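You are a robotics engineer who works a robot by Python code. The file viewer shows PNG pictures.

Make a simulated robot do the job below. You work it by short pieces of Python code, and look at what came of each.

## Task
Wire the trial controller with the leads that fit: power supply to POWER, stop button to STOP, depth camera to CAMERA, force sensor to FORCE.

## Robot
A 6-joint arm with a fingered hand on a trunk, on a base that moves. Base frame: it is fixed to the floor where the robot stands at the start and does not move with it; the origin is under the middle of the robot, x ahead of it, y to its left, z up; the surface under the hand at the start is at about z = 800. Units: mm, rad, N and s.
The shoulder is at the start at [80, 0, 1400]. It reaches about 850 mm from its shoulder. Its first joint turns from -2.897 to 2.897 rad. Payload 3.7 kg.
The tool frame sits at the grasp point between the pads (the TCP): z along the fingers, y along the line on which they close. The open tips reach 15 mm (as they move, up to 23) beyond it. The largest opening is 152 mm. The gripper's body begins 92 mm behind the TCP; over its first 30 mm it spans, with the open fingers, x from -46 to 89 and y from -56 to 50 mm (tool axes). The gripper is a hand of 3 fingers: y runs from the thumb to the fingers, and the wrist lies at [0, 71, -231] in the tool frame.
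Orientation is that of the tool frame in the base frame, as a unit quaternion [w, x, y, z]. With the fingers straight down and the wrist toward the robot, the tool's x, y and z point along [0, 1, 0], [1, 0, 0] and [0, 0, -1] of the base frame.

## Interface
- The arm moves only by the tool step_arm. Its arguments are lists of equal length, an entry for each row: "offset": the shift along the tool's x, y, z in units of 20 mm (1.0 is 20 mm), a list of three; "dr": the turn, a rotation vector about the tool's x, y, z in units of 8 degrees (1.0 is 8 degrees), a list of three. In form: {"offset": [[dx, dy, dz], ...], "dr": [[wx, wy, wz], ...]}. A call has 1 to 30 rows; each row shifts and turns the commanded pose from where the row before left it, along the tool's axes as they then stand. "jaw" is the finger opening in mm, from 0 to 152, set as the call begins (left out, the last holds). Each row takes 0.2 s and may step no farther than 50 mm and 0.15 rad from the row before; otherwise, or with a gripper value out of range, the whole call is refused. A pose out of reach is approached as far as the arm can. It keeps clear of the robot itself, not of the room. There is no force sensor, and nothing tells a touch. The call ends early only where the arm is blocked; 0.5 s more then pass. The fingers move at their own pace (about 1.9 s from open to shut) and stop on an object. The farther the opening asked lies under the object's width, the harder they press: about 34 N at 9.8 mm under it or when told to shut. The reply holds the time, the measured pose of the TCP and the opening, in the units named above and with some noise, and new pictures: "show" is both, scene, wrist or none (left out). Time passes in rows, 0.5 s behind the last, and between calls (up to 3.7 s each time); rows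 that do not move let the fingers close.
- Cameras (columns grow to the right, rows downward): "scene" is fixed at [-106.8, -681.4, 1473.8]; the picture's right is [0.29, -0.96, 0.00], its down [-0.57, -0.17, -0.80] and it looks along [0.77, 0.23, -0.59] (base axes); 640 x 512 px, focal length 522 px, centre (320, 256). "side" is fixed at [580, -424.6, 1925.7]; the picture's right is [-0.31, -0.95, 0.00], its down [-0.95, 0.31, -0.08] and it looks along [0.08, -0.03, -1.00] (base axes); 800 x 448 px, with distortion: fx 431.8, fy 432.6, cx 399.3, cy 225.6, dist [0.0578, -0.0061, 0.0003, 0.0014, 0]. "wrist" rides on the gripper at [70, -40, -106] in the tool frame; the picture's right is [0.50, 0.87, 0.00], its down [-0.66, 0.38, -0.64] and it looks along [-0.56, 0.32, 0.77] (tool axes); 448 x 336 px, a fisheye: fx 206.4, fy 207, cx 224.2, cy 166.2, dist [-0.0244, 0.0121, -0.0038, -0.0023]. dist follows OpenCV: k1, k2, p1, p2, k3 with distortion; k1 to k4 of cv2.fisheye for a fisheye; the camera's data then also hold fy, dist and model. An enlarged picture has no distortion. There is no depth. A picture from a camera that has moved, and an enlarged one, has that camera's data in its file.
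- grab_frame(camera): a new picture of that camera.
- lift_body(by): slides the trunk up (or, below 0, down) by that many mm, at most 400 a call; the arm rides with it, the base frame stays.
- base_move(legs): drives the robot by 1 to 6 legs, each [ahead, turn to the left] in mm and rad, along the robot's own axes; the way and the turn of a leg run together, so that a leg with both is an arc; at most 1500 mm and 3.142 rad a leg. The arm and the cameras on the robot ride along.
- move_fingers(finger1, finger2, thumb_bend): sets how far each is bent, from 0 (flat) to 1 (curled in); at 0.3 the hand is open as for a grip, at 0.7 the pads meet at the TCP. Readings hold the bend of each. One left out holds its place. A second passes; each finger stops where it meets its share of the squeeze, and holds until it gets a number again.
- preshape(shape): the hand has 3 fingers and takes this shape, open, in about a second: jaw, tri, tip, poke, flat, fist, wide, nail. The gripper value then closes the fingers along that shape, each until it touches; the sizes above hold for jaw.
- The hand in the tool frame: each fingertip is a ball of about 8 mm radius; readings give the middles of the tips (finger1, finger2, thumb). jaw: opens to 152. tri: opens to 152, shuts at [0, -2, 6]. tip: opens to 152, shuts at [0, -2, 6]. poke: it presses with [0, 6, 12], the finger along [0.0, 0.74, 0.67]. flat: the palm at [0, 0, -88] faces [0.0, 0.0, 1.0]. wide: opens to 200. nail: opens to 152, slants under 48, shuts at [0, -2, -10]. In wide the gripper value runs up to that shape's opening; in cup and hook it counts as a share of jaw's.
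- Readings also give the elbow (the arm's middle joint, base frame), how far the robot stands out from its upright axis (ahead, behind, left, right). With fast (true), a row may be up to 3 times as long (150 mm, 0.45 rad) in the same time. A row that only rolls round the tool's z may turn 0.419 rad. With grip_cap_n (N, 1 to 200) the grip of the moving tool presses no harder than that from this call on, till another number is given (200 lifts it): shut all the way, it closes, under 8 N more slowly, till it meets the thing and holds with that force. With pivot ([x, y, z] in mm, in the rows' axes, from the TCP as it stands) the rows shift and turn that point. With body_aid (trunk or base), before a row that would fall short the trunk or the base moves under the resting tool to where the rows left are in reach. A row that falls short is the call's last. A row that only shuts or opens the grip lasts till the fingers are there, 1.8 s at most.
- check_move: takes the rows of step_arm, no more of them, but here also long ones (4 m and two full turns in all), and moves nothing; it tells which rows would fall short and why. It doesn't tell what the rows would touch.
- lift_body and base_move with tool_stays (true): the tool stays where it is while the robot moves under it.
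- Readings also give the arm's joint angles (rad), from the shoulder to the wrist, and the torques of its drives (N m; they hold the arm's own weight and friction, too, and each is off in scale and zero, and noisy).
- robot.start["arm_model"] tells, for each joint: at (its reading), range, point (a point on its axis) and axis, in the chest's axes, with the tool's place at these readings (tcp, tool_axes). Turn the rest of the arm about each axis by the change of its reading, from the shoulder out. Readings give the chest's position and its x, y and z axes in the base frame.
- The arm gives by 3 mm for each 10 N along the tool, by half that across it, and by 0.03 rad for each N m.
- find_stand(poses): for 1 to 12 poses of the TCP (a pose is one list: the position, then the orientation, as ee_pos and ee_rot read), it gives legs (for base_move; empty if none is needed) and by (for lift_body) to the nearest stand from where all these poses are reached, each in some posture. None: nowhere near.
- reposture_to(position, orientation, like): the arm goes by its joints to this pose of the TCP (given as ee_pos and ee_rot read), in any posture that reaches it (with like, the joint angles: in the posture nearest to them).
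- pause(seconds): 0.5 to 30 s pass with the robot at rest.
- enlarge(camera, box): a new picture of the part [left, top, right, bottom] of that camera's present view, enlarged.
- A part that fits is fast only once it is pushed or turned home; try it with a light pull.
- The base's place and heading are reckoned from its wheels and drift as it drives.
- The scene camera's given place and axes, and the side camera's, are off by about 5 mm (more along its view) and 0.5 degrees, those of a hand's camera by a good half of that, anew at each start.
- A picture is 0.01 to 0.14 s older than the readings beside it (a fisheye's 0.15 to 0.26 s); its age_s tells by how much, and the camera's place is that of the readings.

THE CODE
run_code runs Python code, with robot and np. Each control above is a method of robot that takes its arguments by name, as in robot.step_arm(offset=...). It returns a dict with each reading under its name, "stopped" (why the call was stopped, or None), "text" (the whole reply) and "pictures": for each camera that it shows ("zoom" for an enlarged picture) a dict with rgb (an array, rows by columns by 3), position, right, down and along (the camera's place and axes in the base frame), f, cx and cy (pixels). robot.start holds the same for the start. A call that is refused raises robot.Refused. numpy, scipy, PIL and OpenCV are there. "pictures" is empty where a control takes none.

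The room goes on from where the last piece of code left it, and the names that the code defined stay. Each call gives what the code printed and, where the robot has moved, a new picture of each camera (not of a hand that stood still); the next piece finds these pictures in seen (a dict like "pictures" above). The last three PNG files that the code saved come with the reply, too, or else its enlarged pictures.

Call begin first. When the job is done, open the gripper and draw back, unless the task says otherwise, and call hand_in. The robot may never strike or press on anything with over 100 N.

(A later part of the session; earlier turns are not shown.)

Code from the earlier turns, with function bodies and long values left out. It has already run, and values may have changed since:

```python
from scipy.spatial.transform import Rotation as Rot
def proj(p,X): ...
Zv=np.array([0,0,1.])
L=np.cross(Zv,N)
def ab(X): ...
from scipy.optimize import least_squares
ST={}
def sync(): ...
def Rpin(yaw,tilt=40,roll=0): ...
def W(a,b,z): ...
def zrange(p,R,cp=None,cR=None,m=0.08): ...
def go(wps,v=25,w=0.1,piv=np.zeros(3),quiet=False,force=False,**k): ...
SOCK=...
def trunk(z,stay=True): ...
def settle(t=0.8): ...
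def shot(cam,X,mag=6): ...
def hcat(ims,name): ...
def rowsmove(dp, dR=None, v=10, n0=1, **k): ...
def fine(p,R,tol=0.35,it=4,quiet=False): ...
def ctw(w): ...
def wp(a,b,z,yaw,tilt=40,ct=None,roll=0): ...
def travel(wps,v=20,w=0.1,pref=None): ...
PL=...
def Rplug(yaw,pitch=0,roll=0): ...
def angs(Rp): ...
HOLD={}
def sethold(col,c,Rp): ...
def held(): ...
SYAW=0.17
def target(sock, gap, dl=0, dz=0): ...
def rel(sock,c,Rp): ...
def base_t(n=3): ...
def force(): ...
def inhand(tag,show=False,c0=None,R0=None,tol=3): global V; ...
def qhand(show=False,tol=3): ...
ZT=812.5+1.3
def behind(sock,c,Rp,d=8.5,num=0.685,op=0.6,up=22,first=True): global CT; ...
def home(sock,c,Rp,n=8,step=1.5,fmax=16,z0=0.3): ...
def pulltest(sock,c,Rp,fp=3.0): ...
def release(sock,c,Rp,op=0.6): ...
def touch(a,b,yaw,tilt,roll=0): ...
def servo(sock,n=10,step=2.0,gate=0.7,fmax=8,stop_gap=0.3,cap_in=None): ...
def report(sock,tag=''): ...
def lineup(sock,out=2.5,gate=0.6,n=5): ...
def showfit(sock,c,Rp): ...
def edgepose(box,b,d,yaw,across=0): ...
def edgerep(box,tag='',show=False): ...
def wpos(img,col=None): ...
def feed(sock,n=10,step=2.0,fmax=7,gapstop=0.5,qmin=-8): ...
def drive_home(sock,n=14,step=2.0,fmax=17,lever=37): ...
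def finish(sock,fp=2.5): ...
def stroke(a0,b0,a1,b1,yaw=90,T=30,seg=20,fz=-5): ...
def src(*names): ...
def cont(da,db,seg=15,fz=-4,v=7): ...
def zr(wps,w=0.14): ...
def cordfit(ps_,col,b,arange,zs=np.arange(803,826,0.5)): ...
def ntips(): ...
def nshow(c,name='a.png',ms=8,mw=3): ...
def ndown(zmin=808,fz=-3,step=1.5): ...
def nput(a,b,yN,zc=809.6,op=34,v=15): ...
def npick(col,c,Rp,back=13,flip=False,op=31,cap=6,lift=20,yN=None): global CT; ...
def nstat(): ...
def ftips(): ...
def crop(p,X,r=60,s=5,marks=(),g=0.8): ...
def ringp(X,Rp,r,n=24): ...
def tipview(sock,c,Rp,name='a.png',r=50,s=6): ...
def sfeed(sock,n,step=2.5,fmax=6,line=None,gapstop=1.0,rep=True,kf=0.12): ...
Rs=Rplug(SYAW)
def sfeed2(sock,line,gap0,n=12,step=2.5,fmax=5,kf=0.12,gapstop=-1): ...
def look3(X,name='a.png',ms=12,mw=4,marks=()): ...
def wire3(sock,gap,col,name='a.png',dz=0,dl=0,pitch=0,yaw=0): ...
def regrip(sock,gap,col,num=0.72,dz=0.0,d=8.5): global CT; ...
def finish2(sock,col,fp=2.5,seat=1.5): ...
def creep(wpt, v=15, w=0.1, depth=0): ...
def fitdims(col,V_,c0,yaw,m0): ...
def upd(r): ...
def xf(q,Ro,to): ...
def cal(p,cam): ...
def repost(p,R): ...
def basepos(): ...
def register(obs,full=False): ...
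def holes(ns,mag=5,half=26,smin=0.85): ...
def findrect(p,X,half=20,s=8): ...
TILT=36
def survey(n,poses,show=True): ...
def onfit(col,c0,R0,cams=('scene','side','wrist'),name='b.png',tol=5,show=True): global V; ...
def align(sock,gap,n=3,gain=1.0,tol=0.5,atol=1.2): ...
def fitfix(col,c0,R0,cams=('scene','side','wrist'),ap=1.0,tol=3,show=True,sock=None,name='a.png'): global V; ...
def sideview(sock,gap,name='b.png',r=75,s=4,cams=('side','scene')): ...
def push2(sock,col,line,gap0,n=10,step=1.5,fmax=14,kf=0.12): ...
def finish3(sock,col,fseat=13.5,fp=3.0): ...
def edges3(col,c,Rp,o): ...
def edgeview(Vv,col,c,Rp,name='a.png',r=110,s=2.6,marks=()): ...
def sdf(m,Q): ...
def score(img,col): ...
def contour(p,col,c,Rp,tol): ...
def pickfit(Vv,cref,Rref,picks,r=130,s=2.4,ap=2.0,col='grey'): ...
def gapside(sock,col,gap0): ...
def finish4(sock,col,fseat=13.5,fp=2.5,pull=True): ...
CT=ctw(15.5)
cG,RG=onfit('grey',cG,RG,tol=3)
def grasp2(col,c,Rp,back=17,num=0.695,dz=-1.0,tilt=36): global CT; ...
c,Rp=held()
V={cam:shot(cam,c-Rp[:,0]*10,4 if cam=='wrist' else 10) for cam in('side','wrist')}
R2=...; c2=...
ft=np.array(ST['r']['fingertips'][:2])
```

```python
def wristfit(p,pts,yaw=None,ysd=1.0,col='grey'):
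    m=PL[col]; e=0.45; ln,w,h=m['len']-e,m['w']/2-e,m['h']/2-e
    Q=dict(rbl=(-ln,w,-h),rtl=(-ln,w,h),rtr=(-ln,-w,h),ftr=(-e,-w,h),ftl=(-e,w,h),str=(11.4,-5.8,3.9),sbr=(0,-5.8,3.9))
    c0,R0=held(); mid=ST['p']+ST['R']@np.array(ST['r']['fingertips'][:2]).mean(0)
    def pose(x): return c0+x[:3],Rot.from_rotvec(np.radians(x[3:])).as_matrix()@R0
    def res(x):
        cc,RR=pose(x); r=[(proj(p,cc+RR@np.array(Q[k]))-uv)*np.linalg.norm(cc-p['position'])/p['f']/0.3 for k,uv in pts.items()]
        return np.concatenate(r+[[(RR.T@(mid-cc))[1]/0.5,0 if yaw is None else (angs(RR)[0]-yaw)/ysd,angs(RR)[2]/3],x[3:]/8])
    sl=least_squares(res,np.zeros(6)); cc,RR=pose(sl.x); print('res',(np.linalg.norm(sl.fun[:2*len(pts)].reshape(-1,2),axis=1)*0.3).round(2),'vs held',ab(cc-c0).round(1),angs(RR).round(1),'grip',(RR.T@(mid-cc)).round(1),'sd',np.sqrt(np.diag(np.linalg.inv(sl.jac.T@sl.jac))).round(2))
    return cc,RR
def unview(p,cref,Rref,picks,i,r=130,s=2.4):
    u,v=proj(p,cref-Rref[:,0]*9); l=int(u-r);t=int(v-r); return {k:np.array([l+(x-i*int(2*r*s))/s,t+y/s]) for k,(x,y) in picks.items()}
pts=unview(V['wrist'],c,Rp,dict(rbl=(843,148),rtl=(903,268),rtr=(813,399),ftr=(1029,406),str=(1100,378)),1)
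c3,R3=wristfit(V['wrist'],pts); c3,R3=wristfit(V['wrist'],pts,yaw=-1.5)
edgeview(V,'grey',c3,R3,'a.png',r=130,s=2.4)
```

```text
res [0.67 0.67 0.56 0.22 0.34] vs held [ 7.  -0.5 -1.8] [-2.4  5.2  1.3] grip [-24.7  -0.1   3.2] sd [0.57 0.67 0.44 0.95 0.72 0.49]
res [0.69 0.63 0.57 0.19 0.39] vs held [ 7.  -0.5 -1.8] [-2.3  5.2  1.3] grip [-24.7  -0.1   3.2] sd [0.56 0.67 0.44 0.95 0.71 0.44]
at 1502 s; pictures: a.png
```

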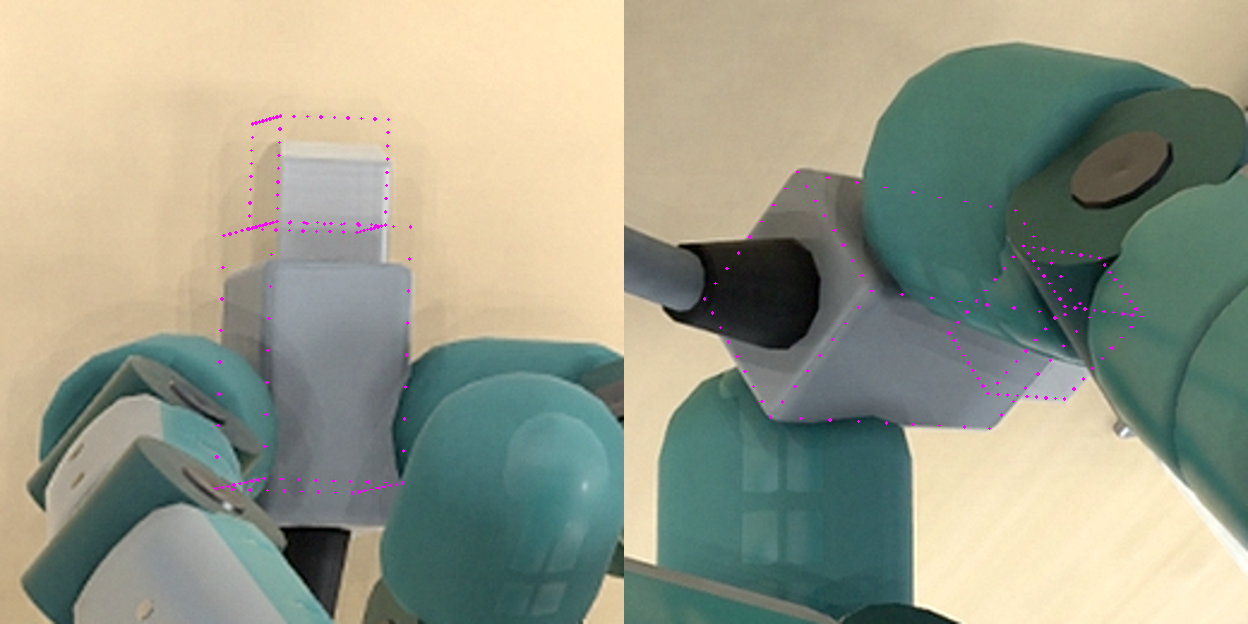

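```python
cm=held()[0]+W(3.0,1.3,0.4); sethold('grey',cm,Rplug(-1.8,4.5,0.5))
print([zrange(*target('DC',gp),m=0.05) for gp in(50,19,4)])
creep(target('DC',50),v=8); ftips()
p1,R1=target('DC',19); creep((p1,R1),v=6); trunk(1228); sync(); settle(0.5); fine(p1,R1,tol=0.6); ftips(); base_t(2)
c,Rp=held(); V={cam:shot(cam,c-Rp[:,0]*10,4 if cam=='wrist' else 10) for cam in('side','wrist')}
edgeview(V,'grey',c,Rp,'a.png',r=130,s=2.4,marks=[SOCK['DC']]); print(rel('DC',c,Rp))
sideview('DC',19,cams=('side','wrist'))
```

```text
hold [ 1.41 25.43 22.34] [-0.7   8.29  1.75]
[(np.int64(1250), np.int64(1350)), (np.int64(1200), np.int64(1290)), (np.int64(1170), np.int64(1240))]
trunk 1321.464660779214 None err [ 0.03 -0.1   0.1 ] [0.05 0.19 0.28]
at [ 890.57 -637.62  849.77] err [0.01 2.93 0.68] [ 0.16 -0.26 -0.3 ] q [ 0.34  0.85  0.7  -0.07 -1.68 -0.43] chest z 1321.4647231025185
sep 27.6 [11.1 11.1]
trunk 1260.765100027137 None err [ 0.5  -0.89 -0.3 ] [0. 0. 0.]
at [ 921.43 -640.82  848.07] err [-0.13 -0.36 -1.02] [-0.04  0.17  0.43] q [ 0.32  1.01  0.59 -0.07 -1.73 -0.43] chest z 1260.7650377038324
trunk 1228.164166611239 None err [-0.13 -0.36 -0.62] [-0.24  0.21  0.21]
fine 3 [-0.18  0.15  0.18] [ 0.04 -0.08  0.03] q [ 0.32  1.    0.74 -0.07 -1.87 -0.43]
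sep 27.6 [11.1 11.1]
(array([-19.46,   0.08,  -0.07]), array([-6.86,  0.08, -0.05]), array([0.03, 0.08, 0.04]))
at 1515 s; pictures: scene, wrist, side, a.png, b.png
```

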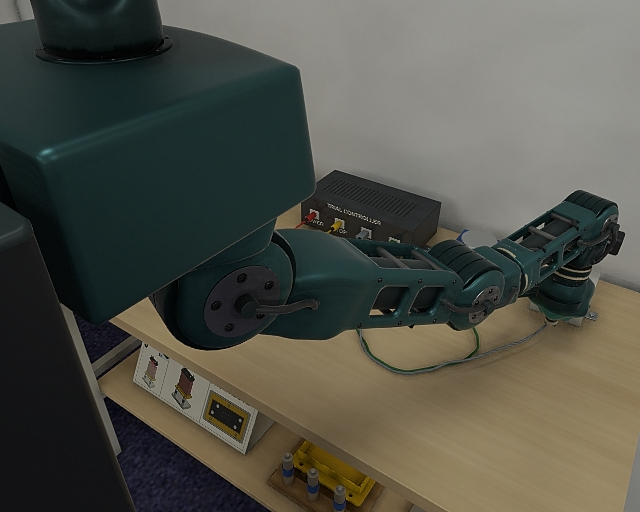

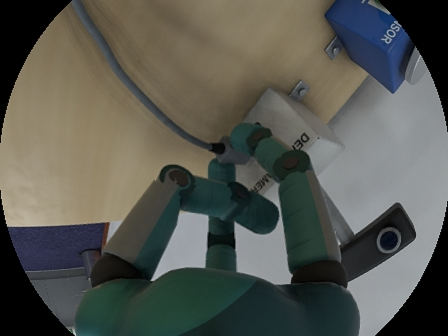

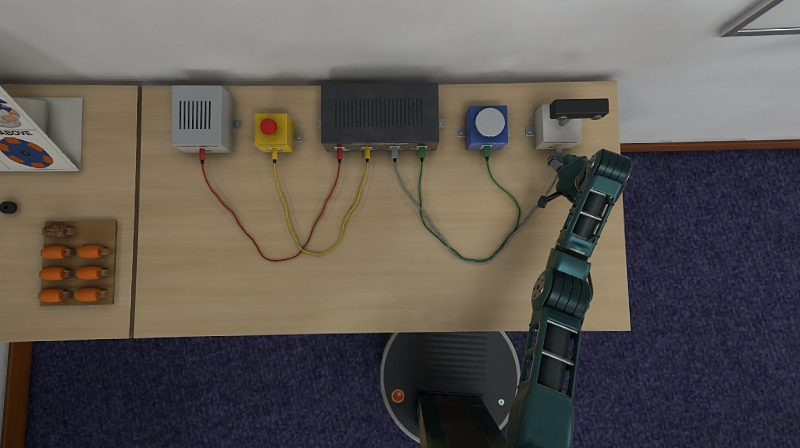

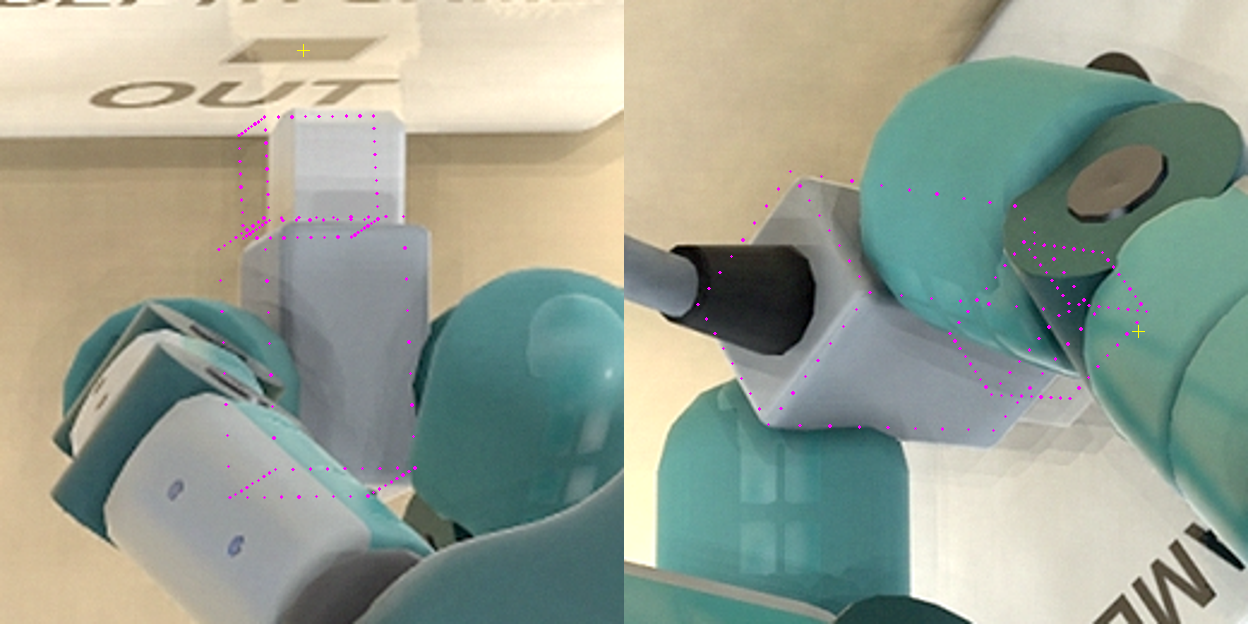

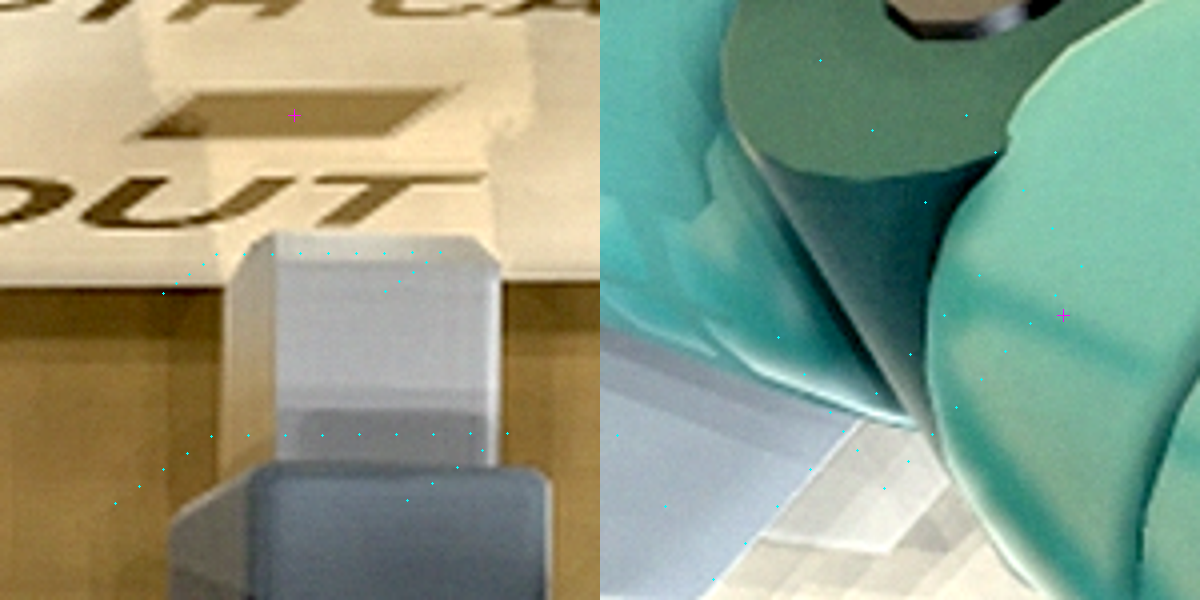

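```python
sethold('grey',SOCK['DC']+Rs@np.array([-20.3,-2.4,0.3]),Rplug(SYAW-2.6,0.5,0))
p1,R1=target('DC',17); rowsmove(p1-ST['p'],R1@ST['R'].T,v=2,n0=2); settle(0.5); fine(p1,R1,tol=0.4); ftips()
c,Rp=held(); V={cam:shot(cam,c-Rp[:,0]*10,4 if cam=='wrist' else 10) for cam in('side','wrist')}
edgeview(V,'grey',c,Rp,'a.png',r=130,s=2.4,marks=[SOCK['DC']]); print(rel('DC',c,Rp))
def mouth(sock,name='b.png',r=75,s=4):
    # the four edges that the shell must follow into the hole
    ims=[]; S=SOCK[sock]; lines=[np.linspace(S+L*y+Zv*z,S+L*y+Zv*z-Rs[:,0]*16,17) for y,z in[(-5.9,3.9),(5.9,3.9),(5.9,-3.9)]]
    for cam in('side','wrist'):
        X=S-Rs[:,0]*6+(W(0,-4,4) if cam=='wrist' else 0); im,_=crop(shot(cam,X,12 if cam!='wrist' else 6),X,r,s,lines); ims.append(im)
    hcat(ims,name)
mouth('DC')
```

```text
hold [-1.04 24.83 21.57] [-0.83  8.69  4.38]
fine 3 [0.63 0.67 2.12] [ 0.13 -0.23 -0.27] q [ 0.32  1.03  0.68 -0.07 -1.84 -0.47]
sep 27.6 [11.1 11.1]
(array([-16.34,   0.53,   2.25]), array([-3.74,  0.47,  2.3 ]), array([-0.27,  0.23,  0.13]))
at 1519 s; pictures: scene, wrist, side, a.png, b.png
```

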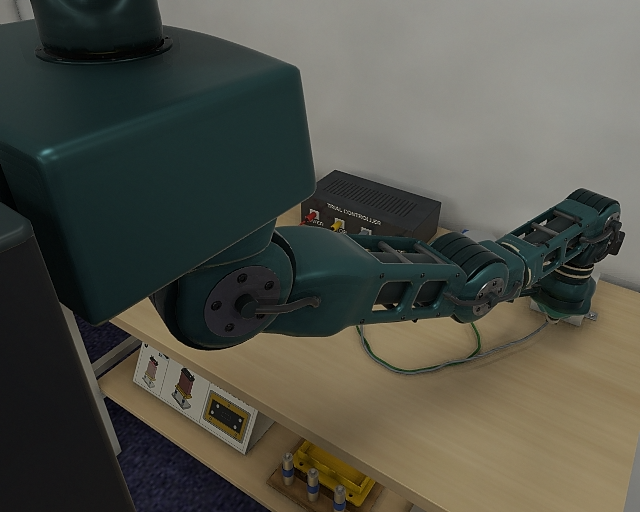

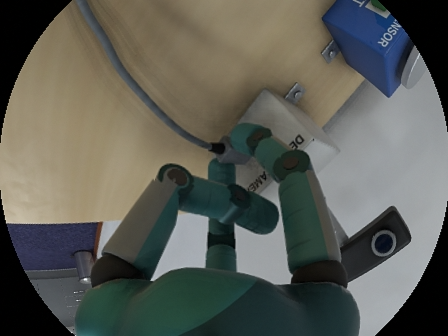

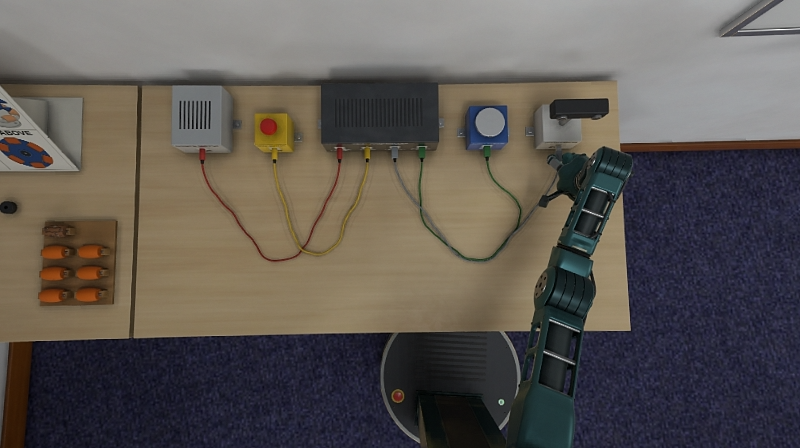

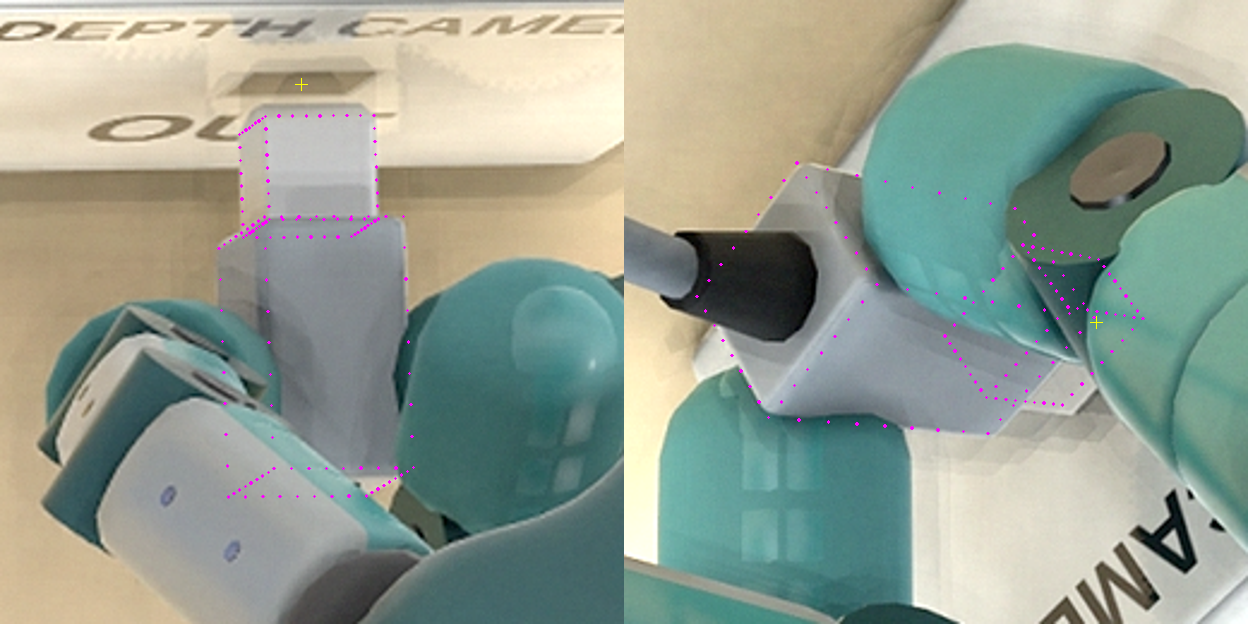

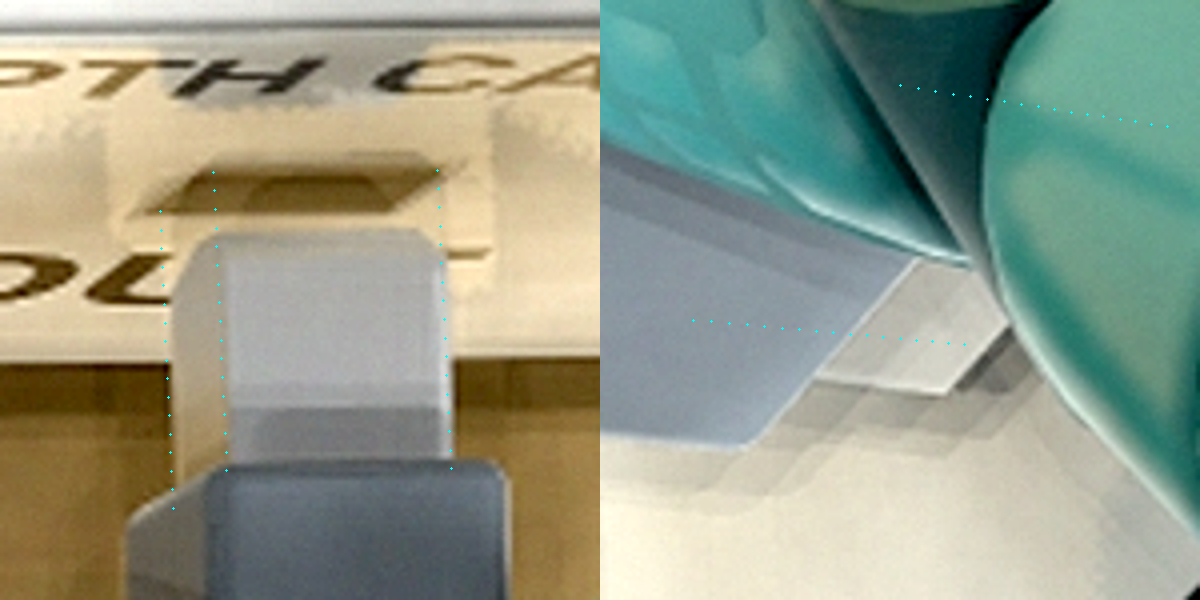

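```python
PT=ST['p']+W(0.8,-0.6,-2.6); RT=ST['R'].copy()
def nudge(p,it=8,tol=0.5,gain=0.6):
    for i in range(it):
        e=p-ST['p']; el=ab(e)
        if np.abs(el[1:]).max()<tol and abs(el[0])<1.2: break
        rowsmove(gain*e,n0=3)
    print('nudge',i,ab(ST['p']-p).round(2))
nudge(PT); base_t(2); mouth('DC'); print(rel('DC',*held()),ST['q'])
```

```text
nudge 4 [ 0.14 -0.36  0.4 ]
(array([-15.41,  -0.44,   0.05]), array([-2.81, -0.5 ,  0.1 ]), array([-0.27,  0.23,  0.13])) [ 0.32  1.04  0.65 -0.07 -1.82 -0.47]
at 1524 s; pictures: scene, wrist, side, b.png
```

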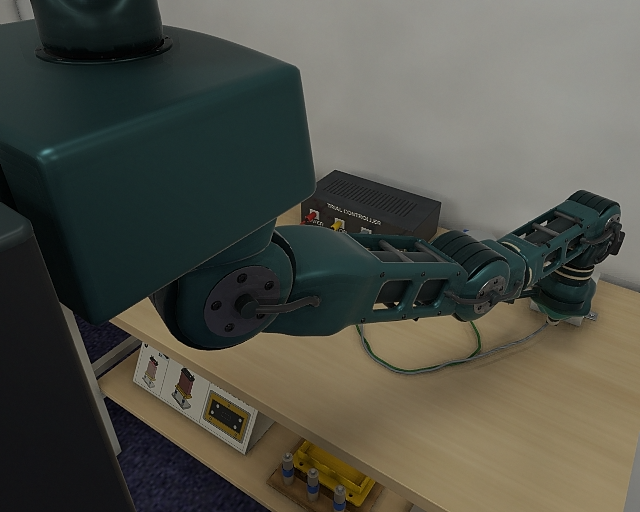

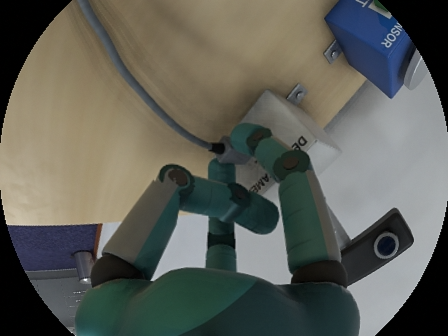

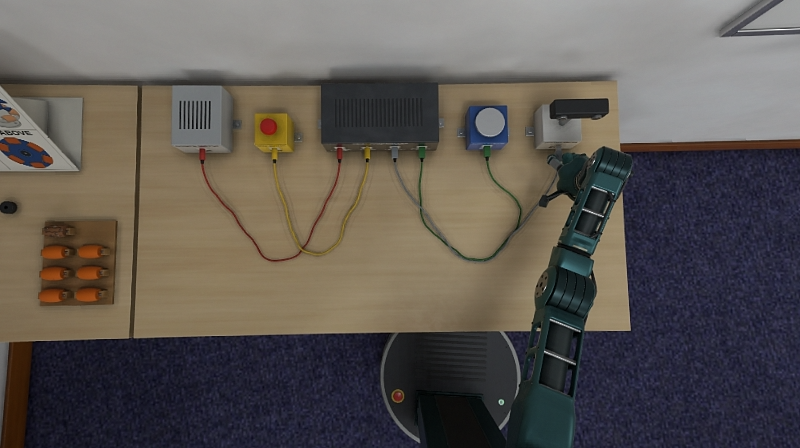

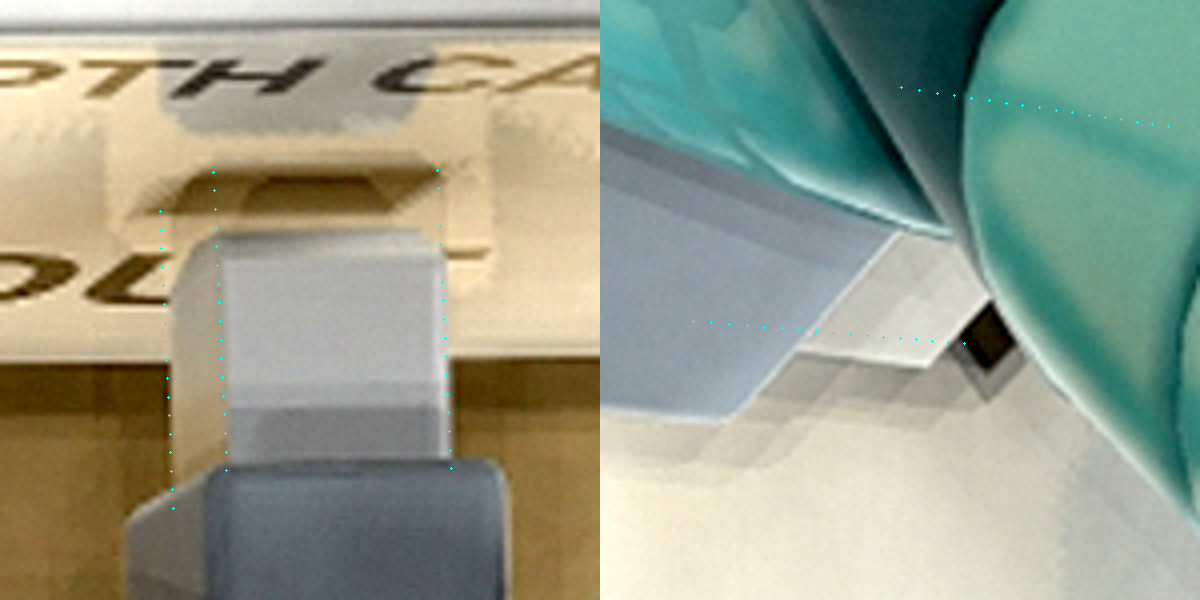

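```python
PT=ST['p']+W(0,-0.2,-1.2)
rowsmove(W(-4,0,0),n0=2); trunk(1198); sync(); settle(0.5); fine(PT+W(-1.5,0,0),RT,tol=0.6,it=2); nudge(PT); base_t(2); ftips(); mouth('DC'); print(rel('DC',*held()),ST['q'])
```

```text
trunk 1197.2653586764425 None err [-0.32  0.83  0.82] [-0.1  -0.19 -0.12]
fine 1 [-0.37 -0.19 -0.6 ] [-0.14 -0.   -0.11] q [ 0.32  1.04  0.76 -0.07 -1.93 -0.48]
nudge 7 [0.73 0.22 0.4 ]
sep 27.6 [11.1 11.1]
(array([-14.68,  -0.43,  -0.72]), array([-2.08, -0.5 , -0.67]), array([-0.32,  0.27,  0.24])) [ 0.32  1.05  0.74 -0.07 -1.92 -0.48]
at 1536 s; pictures: scene, wrist, side, b.png
```

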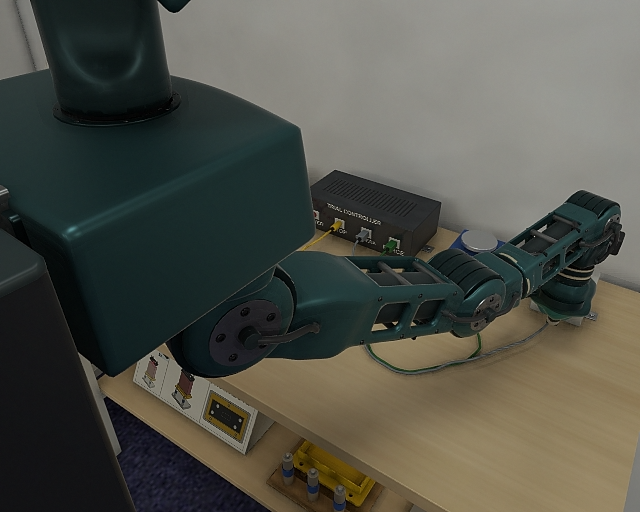

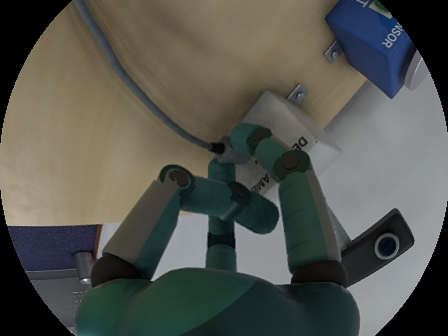

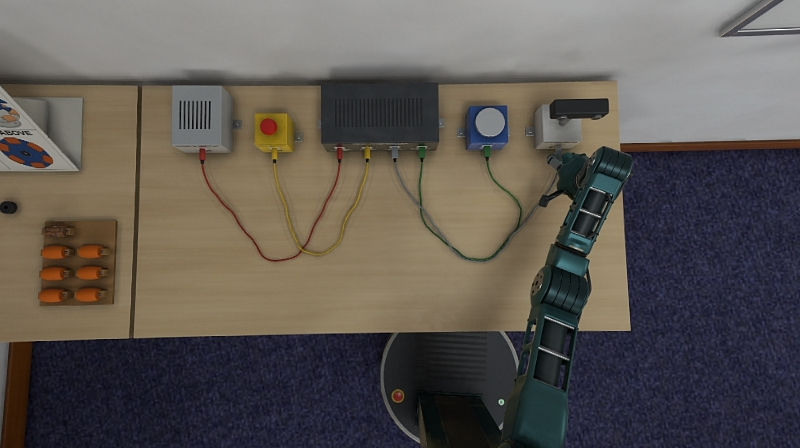

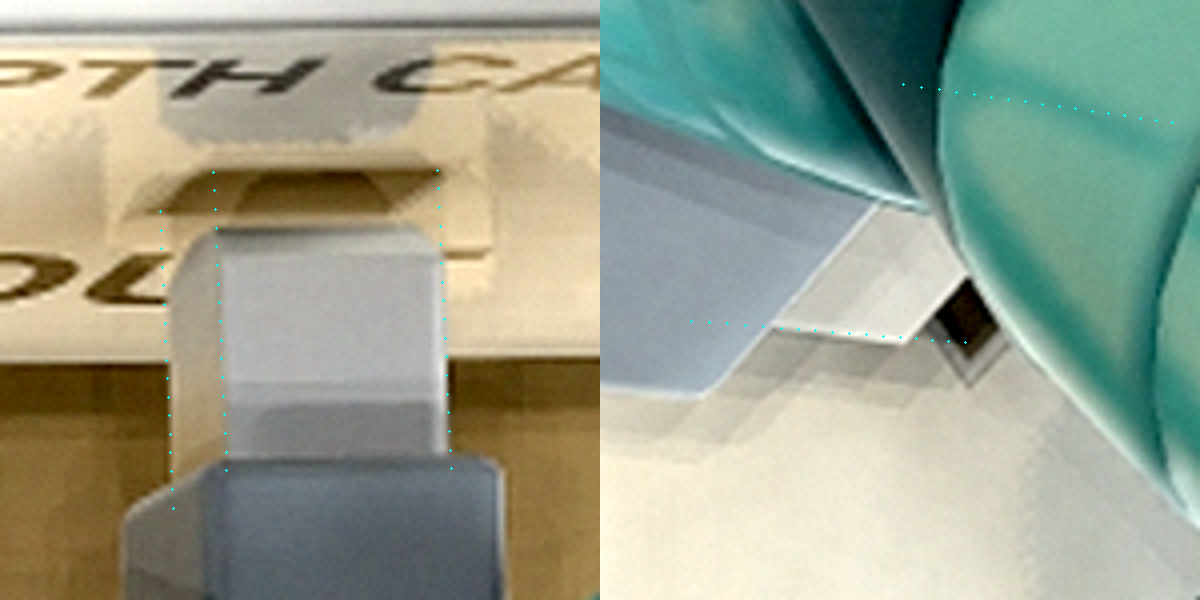

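```python
LINE=ST['p']+W(0,0,-0.2); g0=15.8
sfeed2('DC',LINE,g0,n=7,step=1.6,fmax=4.5,gapstop=7.5); print(gapside('DC','grey',8),ST['q'])
mouth('DC')
```

```text
0 gap 14.9 lat [ 1.  -0.4] F [-0.   0.  -0.4] sep 27.6 [11.1 11.1]
1 gap 13.5 lat [-0.5  1.2] F [-0.3  0.1  0.5] sep 27.6 [11.1 11.1]
2 gap 11.7 lat [ 0.3 -0.4] F [-0.2  0.2  1.4] sep 27.6 [11.1 11.1]
3 gap 10.8 lat [ 0.8 -1.2] F [2.2 0.1 0.3] sep 27.6 [11.1 11.1]
4 gap 9.7 lat [-0.1  0.7] F [ 3.5 -0.4 -0.5] sep 27.6 [11.1 11.1]
5 gap 8.5 lat [-0.7  0.8] F [ 3.5 -0.3  1.7] sep 27.2 [11.1  9.6]
6 gap 6.8 lat [ 1.2 -1. ] F [3.4 0.4 0.2] sep 27.2 [11.1  9.6]
16.3 [ 0.31  1.12  0.59 -0.07 -1.84 -0.46]
at 1541 s; pictures: scene, wrist, side, b.png
```

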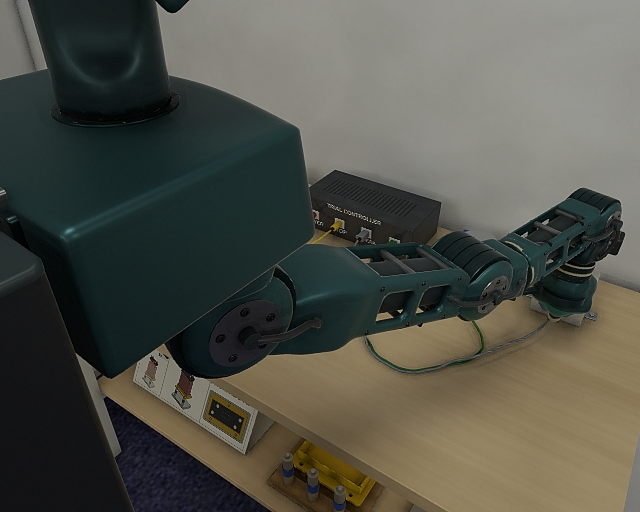

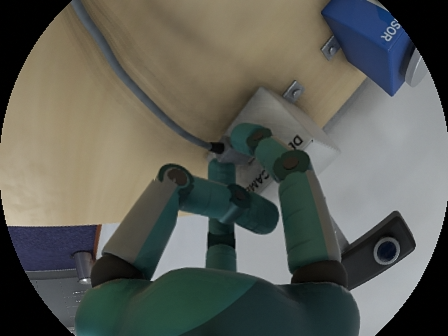

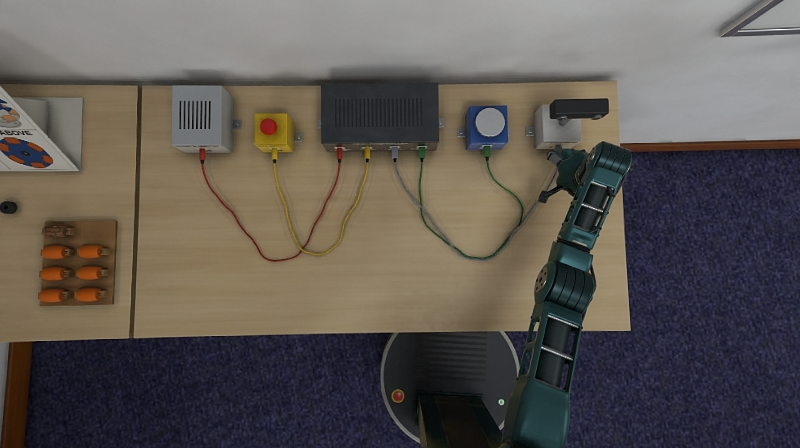

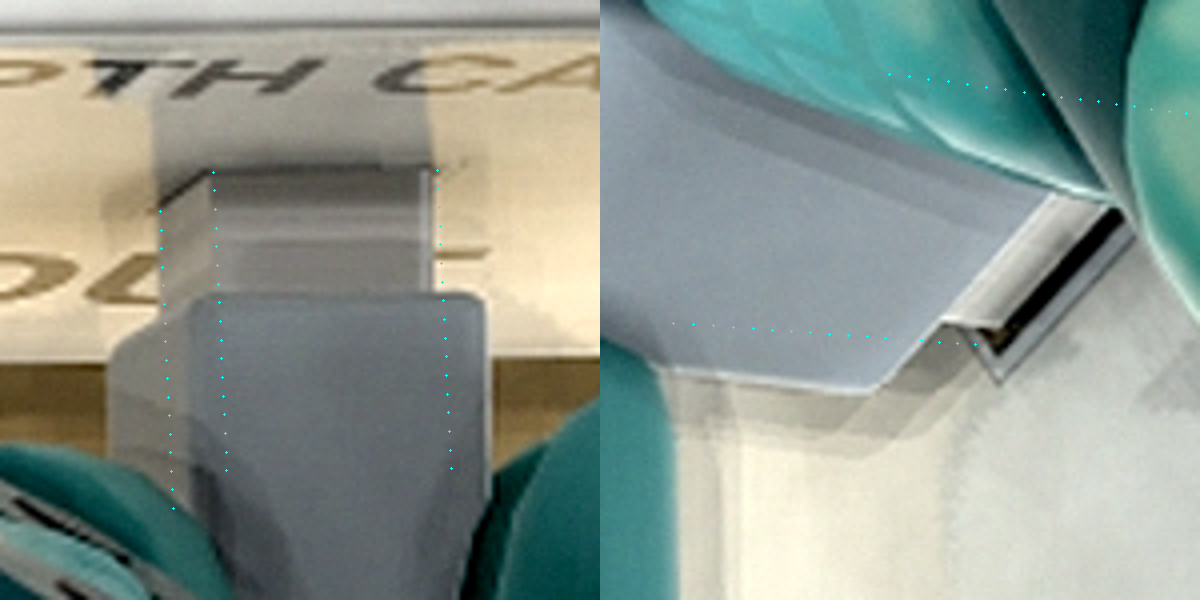

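```python
sfeed2('DC',LINE,g0,n=5,step=1.5,fmax=7,gapstop=3.2); print(ST['q'])
rowsmove(-Rs[:,0]*3.5,n0=1); print(force(),ST['q'])
upd(robot.move_fingers(finger1=0.6,finger2=0.6)); sync()
CT=ctw(6.5); G=SOCK['DC']-Rs[:,0]*(5+36.3); g=ab(G)
print(zrange(*wp(g[0]-1,g[1],g[2],SYAW,40),m=0.03),ST['cp'][2])
go([wp(g[0]+2,g[1],g[2]+1,SYAW,38)],v=6,piv=CT); trunk(1235); sync(); settle(0.5); print(ST['q'])
sideview('DC',5,name='b.png',cams=('side',)); c,Rp=wire3('DC',5,'grey')
```

```text
0 gap 6.6 lat [ 1.  -1.3] F [4.4 0.4 0.2] sep 27.8 [11.1  9.8]
1 gap 6.3 lat [-1.4  0.8] F [ 5.5 -0.7  1.4] sep 27.8 [11.1  9.8]
2 gap 4.1 lat [-1.  -0.2] F [ 7.1 -0.1  1. ] sep 27.8 [11.1  9.8]
[ 0.31  1.16  0.5  -0.07 -1.8  -0.46]
[ 2.42  0.07 -1.  ] [ 0.31  1.12  0.58 -0.07 -1.83 -0.46]
(np.int64(1190), np.int64(1340)) 1197.1654410334068
at [ 924.45 -639.12  841.97] err [ 1.11 -1.06  0.22] [-0.09 -0.01  0.02] q [ 0.33  0.91  1.   -0.01 -1.94 -0.4 ] chest z 1197.1655058407355
trunk 1232.1646731291314 None err [ 1.21 -1.03  0.22] [-0.05  0.09  0.13]
[ 0.33  0.89  0.91 -0.01 -1.83 -0.4 ]
at 1547 s; pictures: scene, wrist, side, b.png, a.png
```

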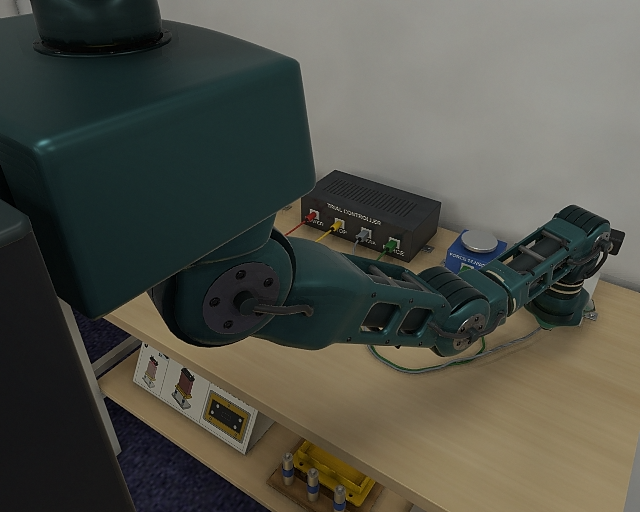

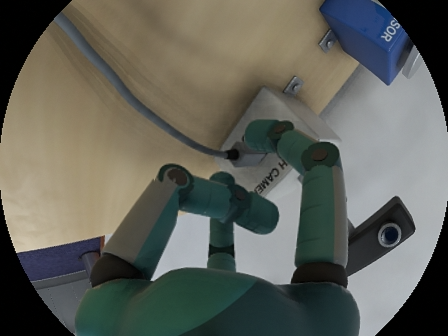

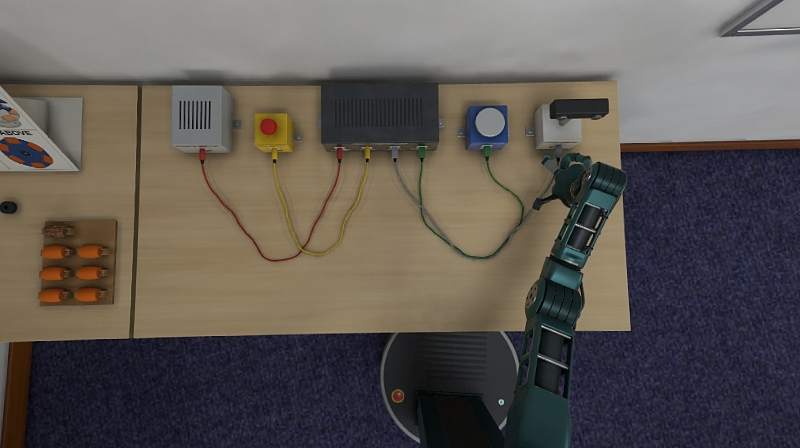

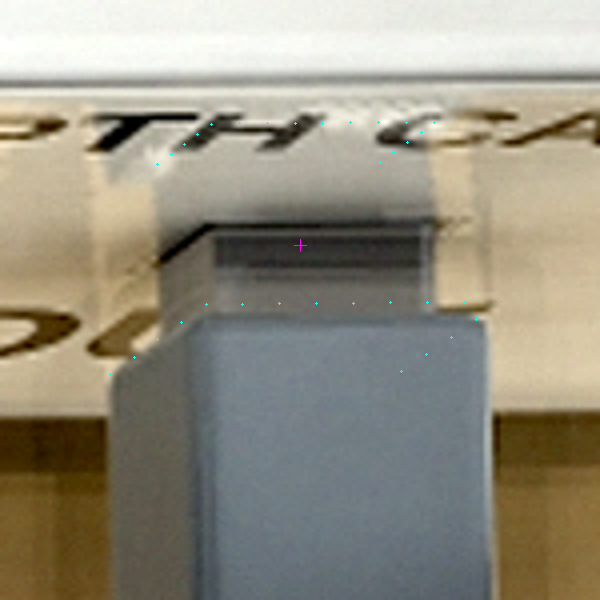

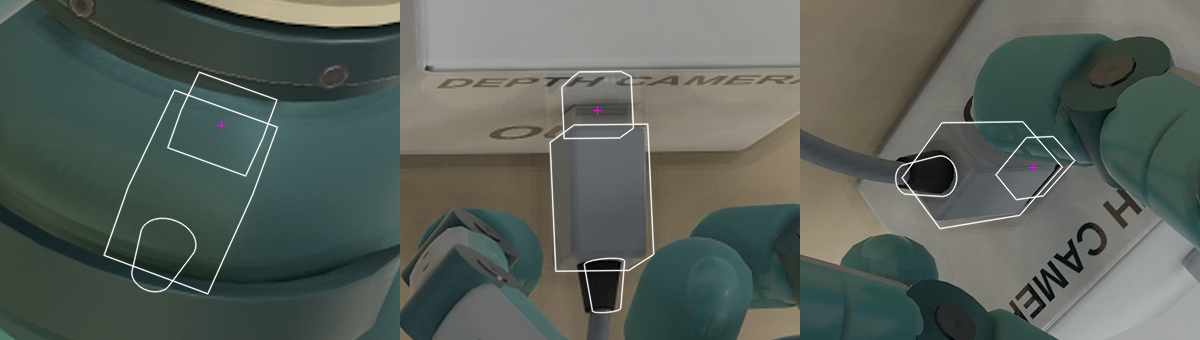

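```python
print(gapside('DC','grey',5))
LINE=regrip('DC',5.5,'grey',dz=0.3)+W(0,0,0.5)
push2('DC','grey',LINE,5.5,n=14,fmax=14)
sideview('DC',0,cams=('side','wrist')); print(ST['q'])
```

```text
6.0
fine 3 [-1.72  0.51 -0.99] [ 0.35  0.06 -0.1 ] q [ 0.34  0.84  0.99  0.01 -1.83 -0.41]
[[9.7, 5.5, 5.7], [-6.6, 4.5, 6.1]] [-1.58 -0.23  1.03]
0 gap fk 6.9 seen 6.1 lat [ 0.3 -1.9] F [ 1.1 -0.   0.8] sep 16.3 [5.7 6.1]
1 gap fk 6.7 seen 6.1 lat [ 0.3 -1.7] F [3.7 0.4 0.7] sep 16.3 [5.7 6.1]
2 gap fk 4.9 seen 5.9 lat [-2.3 -1.6] F [5.1 0.2 2.7] sep 16.7 [5.  5.2]
3 gap fk 4.6 seen 5.9 lat [-2.2 -2. ] F [7.6 0.6 1.5] sep 16.7 [5.  5.2]
4 gap fk 3.7 seen 5.6 lat [-0.8 -1. ] F [9.2 0.2 1.8] sep 16.7 [5.  5.2]
5 gap fk 3.3 seen 5.5 lat [ 0.2 -1.8] F [9.2 0.  3.2] sep 16.7 [5.  5.2]
6 gap fk 2.7 seen 5.2 lat [-0.6 -1.4] F [12.7  0.1  2.2] sep 15.8 [7.3 5.9]
7 gap fk -1.1 seen 1.1 lat [ 0.2 -0.8] F [10.8  0.9  2.8] sep 15.7 [6.3 5.9]
8 gap fk -0.6 seen 0.8 lat [-1.4 -0.8] F [11.3  0.4  3.5] sep 15.7 [6.3 5.9]
9 gap fk -1.0 seen 1.0 lat [-1.4 -1. ] F [14.   1.   2.9] sep 15.7 [6.3 5.9]
10 gap fk -1.1 seen 0.9 lat [-1.3 -1.1] F [14.4  1.6  3.2] sep 15.7 [6.3 5.9]
[ 0.34  0.89  0.88  0.   -1.79 -0.39]
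at 1562 s; pictures: scene, wrist, side, b.png
```

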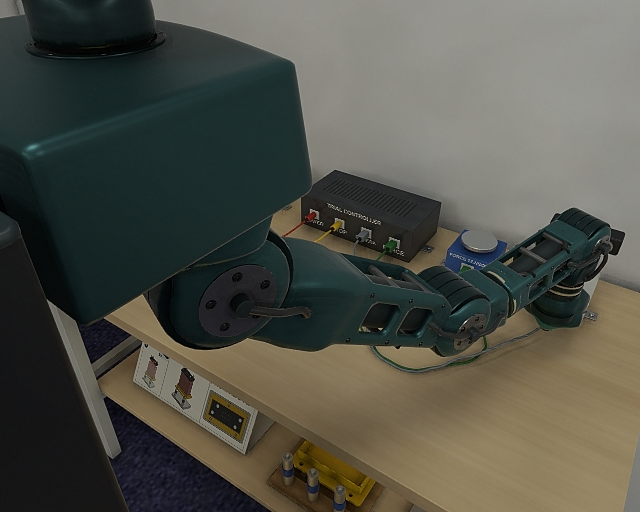

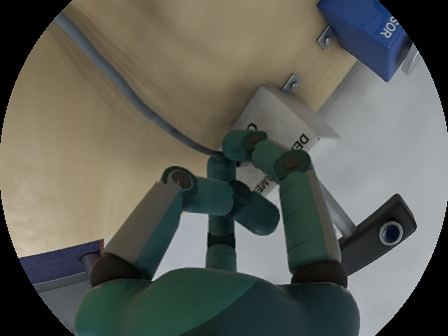

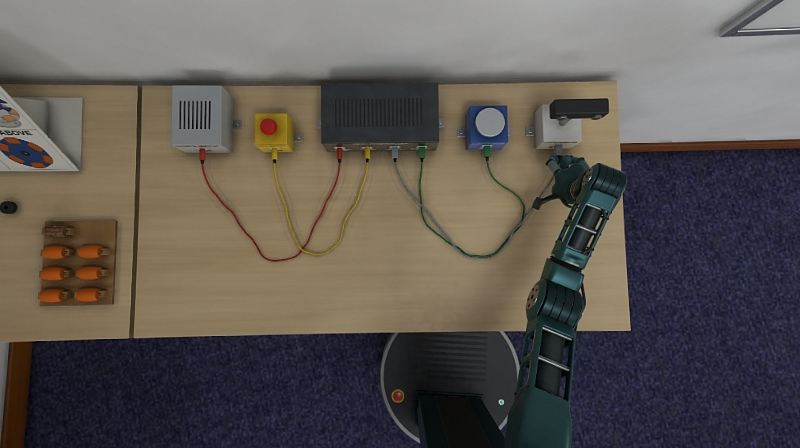

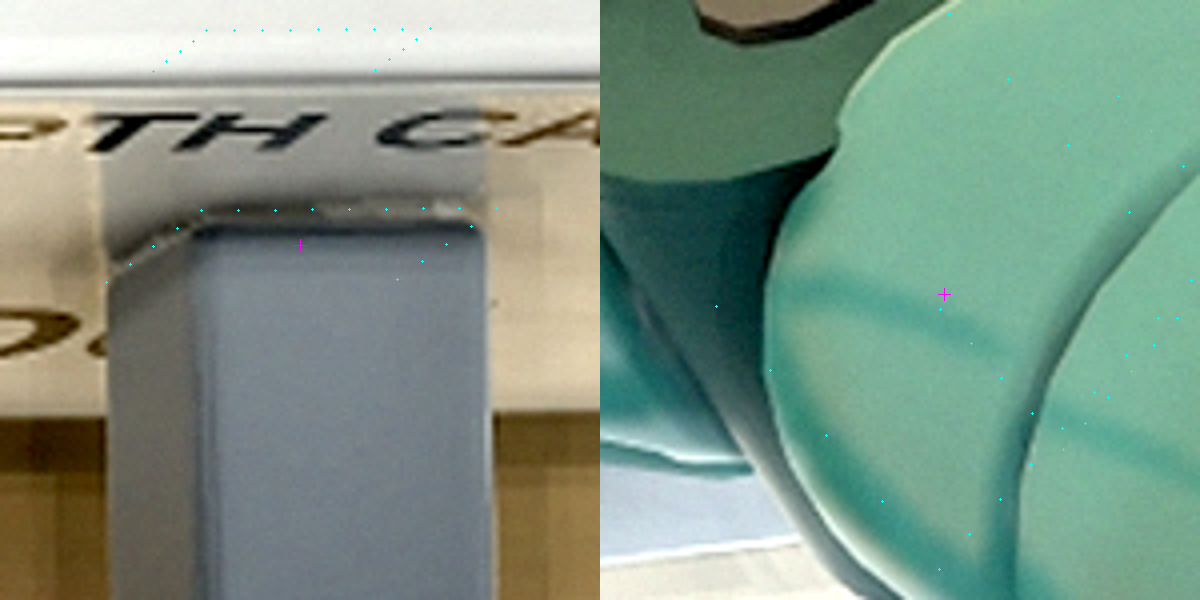

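```python
rowsmove(W(0.8,0.5,0.8),n0=3); print(force().round(1),gapside('DC','grey',0),ab(ST['p']-LINE).round(1))
c,Rp=finish4('DC','grey',fseat=17,fp=2.0)
sideview('DC',0,cams=('side','wrist'))
```

```text
[16.3  1.7  2.2] 0.9 [ 6.7  0.7 -1.1]
seat [17.   1.3  2.5] 0.4 [[8.8, 4.8, 3.8], [-7.4, 4.1, 3.5]]
pull 6 [-4.1  0.  -0.3] 0.9 [[8.6, 5.3, 6.1], [-8.1, 4.1, 4.8]]
trunk 1274.4649635465887 None err [0. 0. 0.] [0. 0. 0.]
free 0.9 [ 0.34  0.83  1.    0.   -1.84 -0.4 ]
at 1572 s; pictures: scene, wrist, side, a.png, b.png
```

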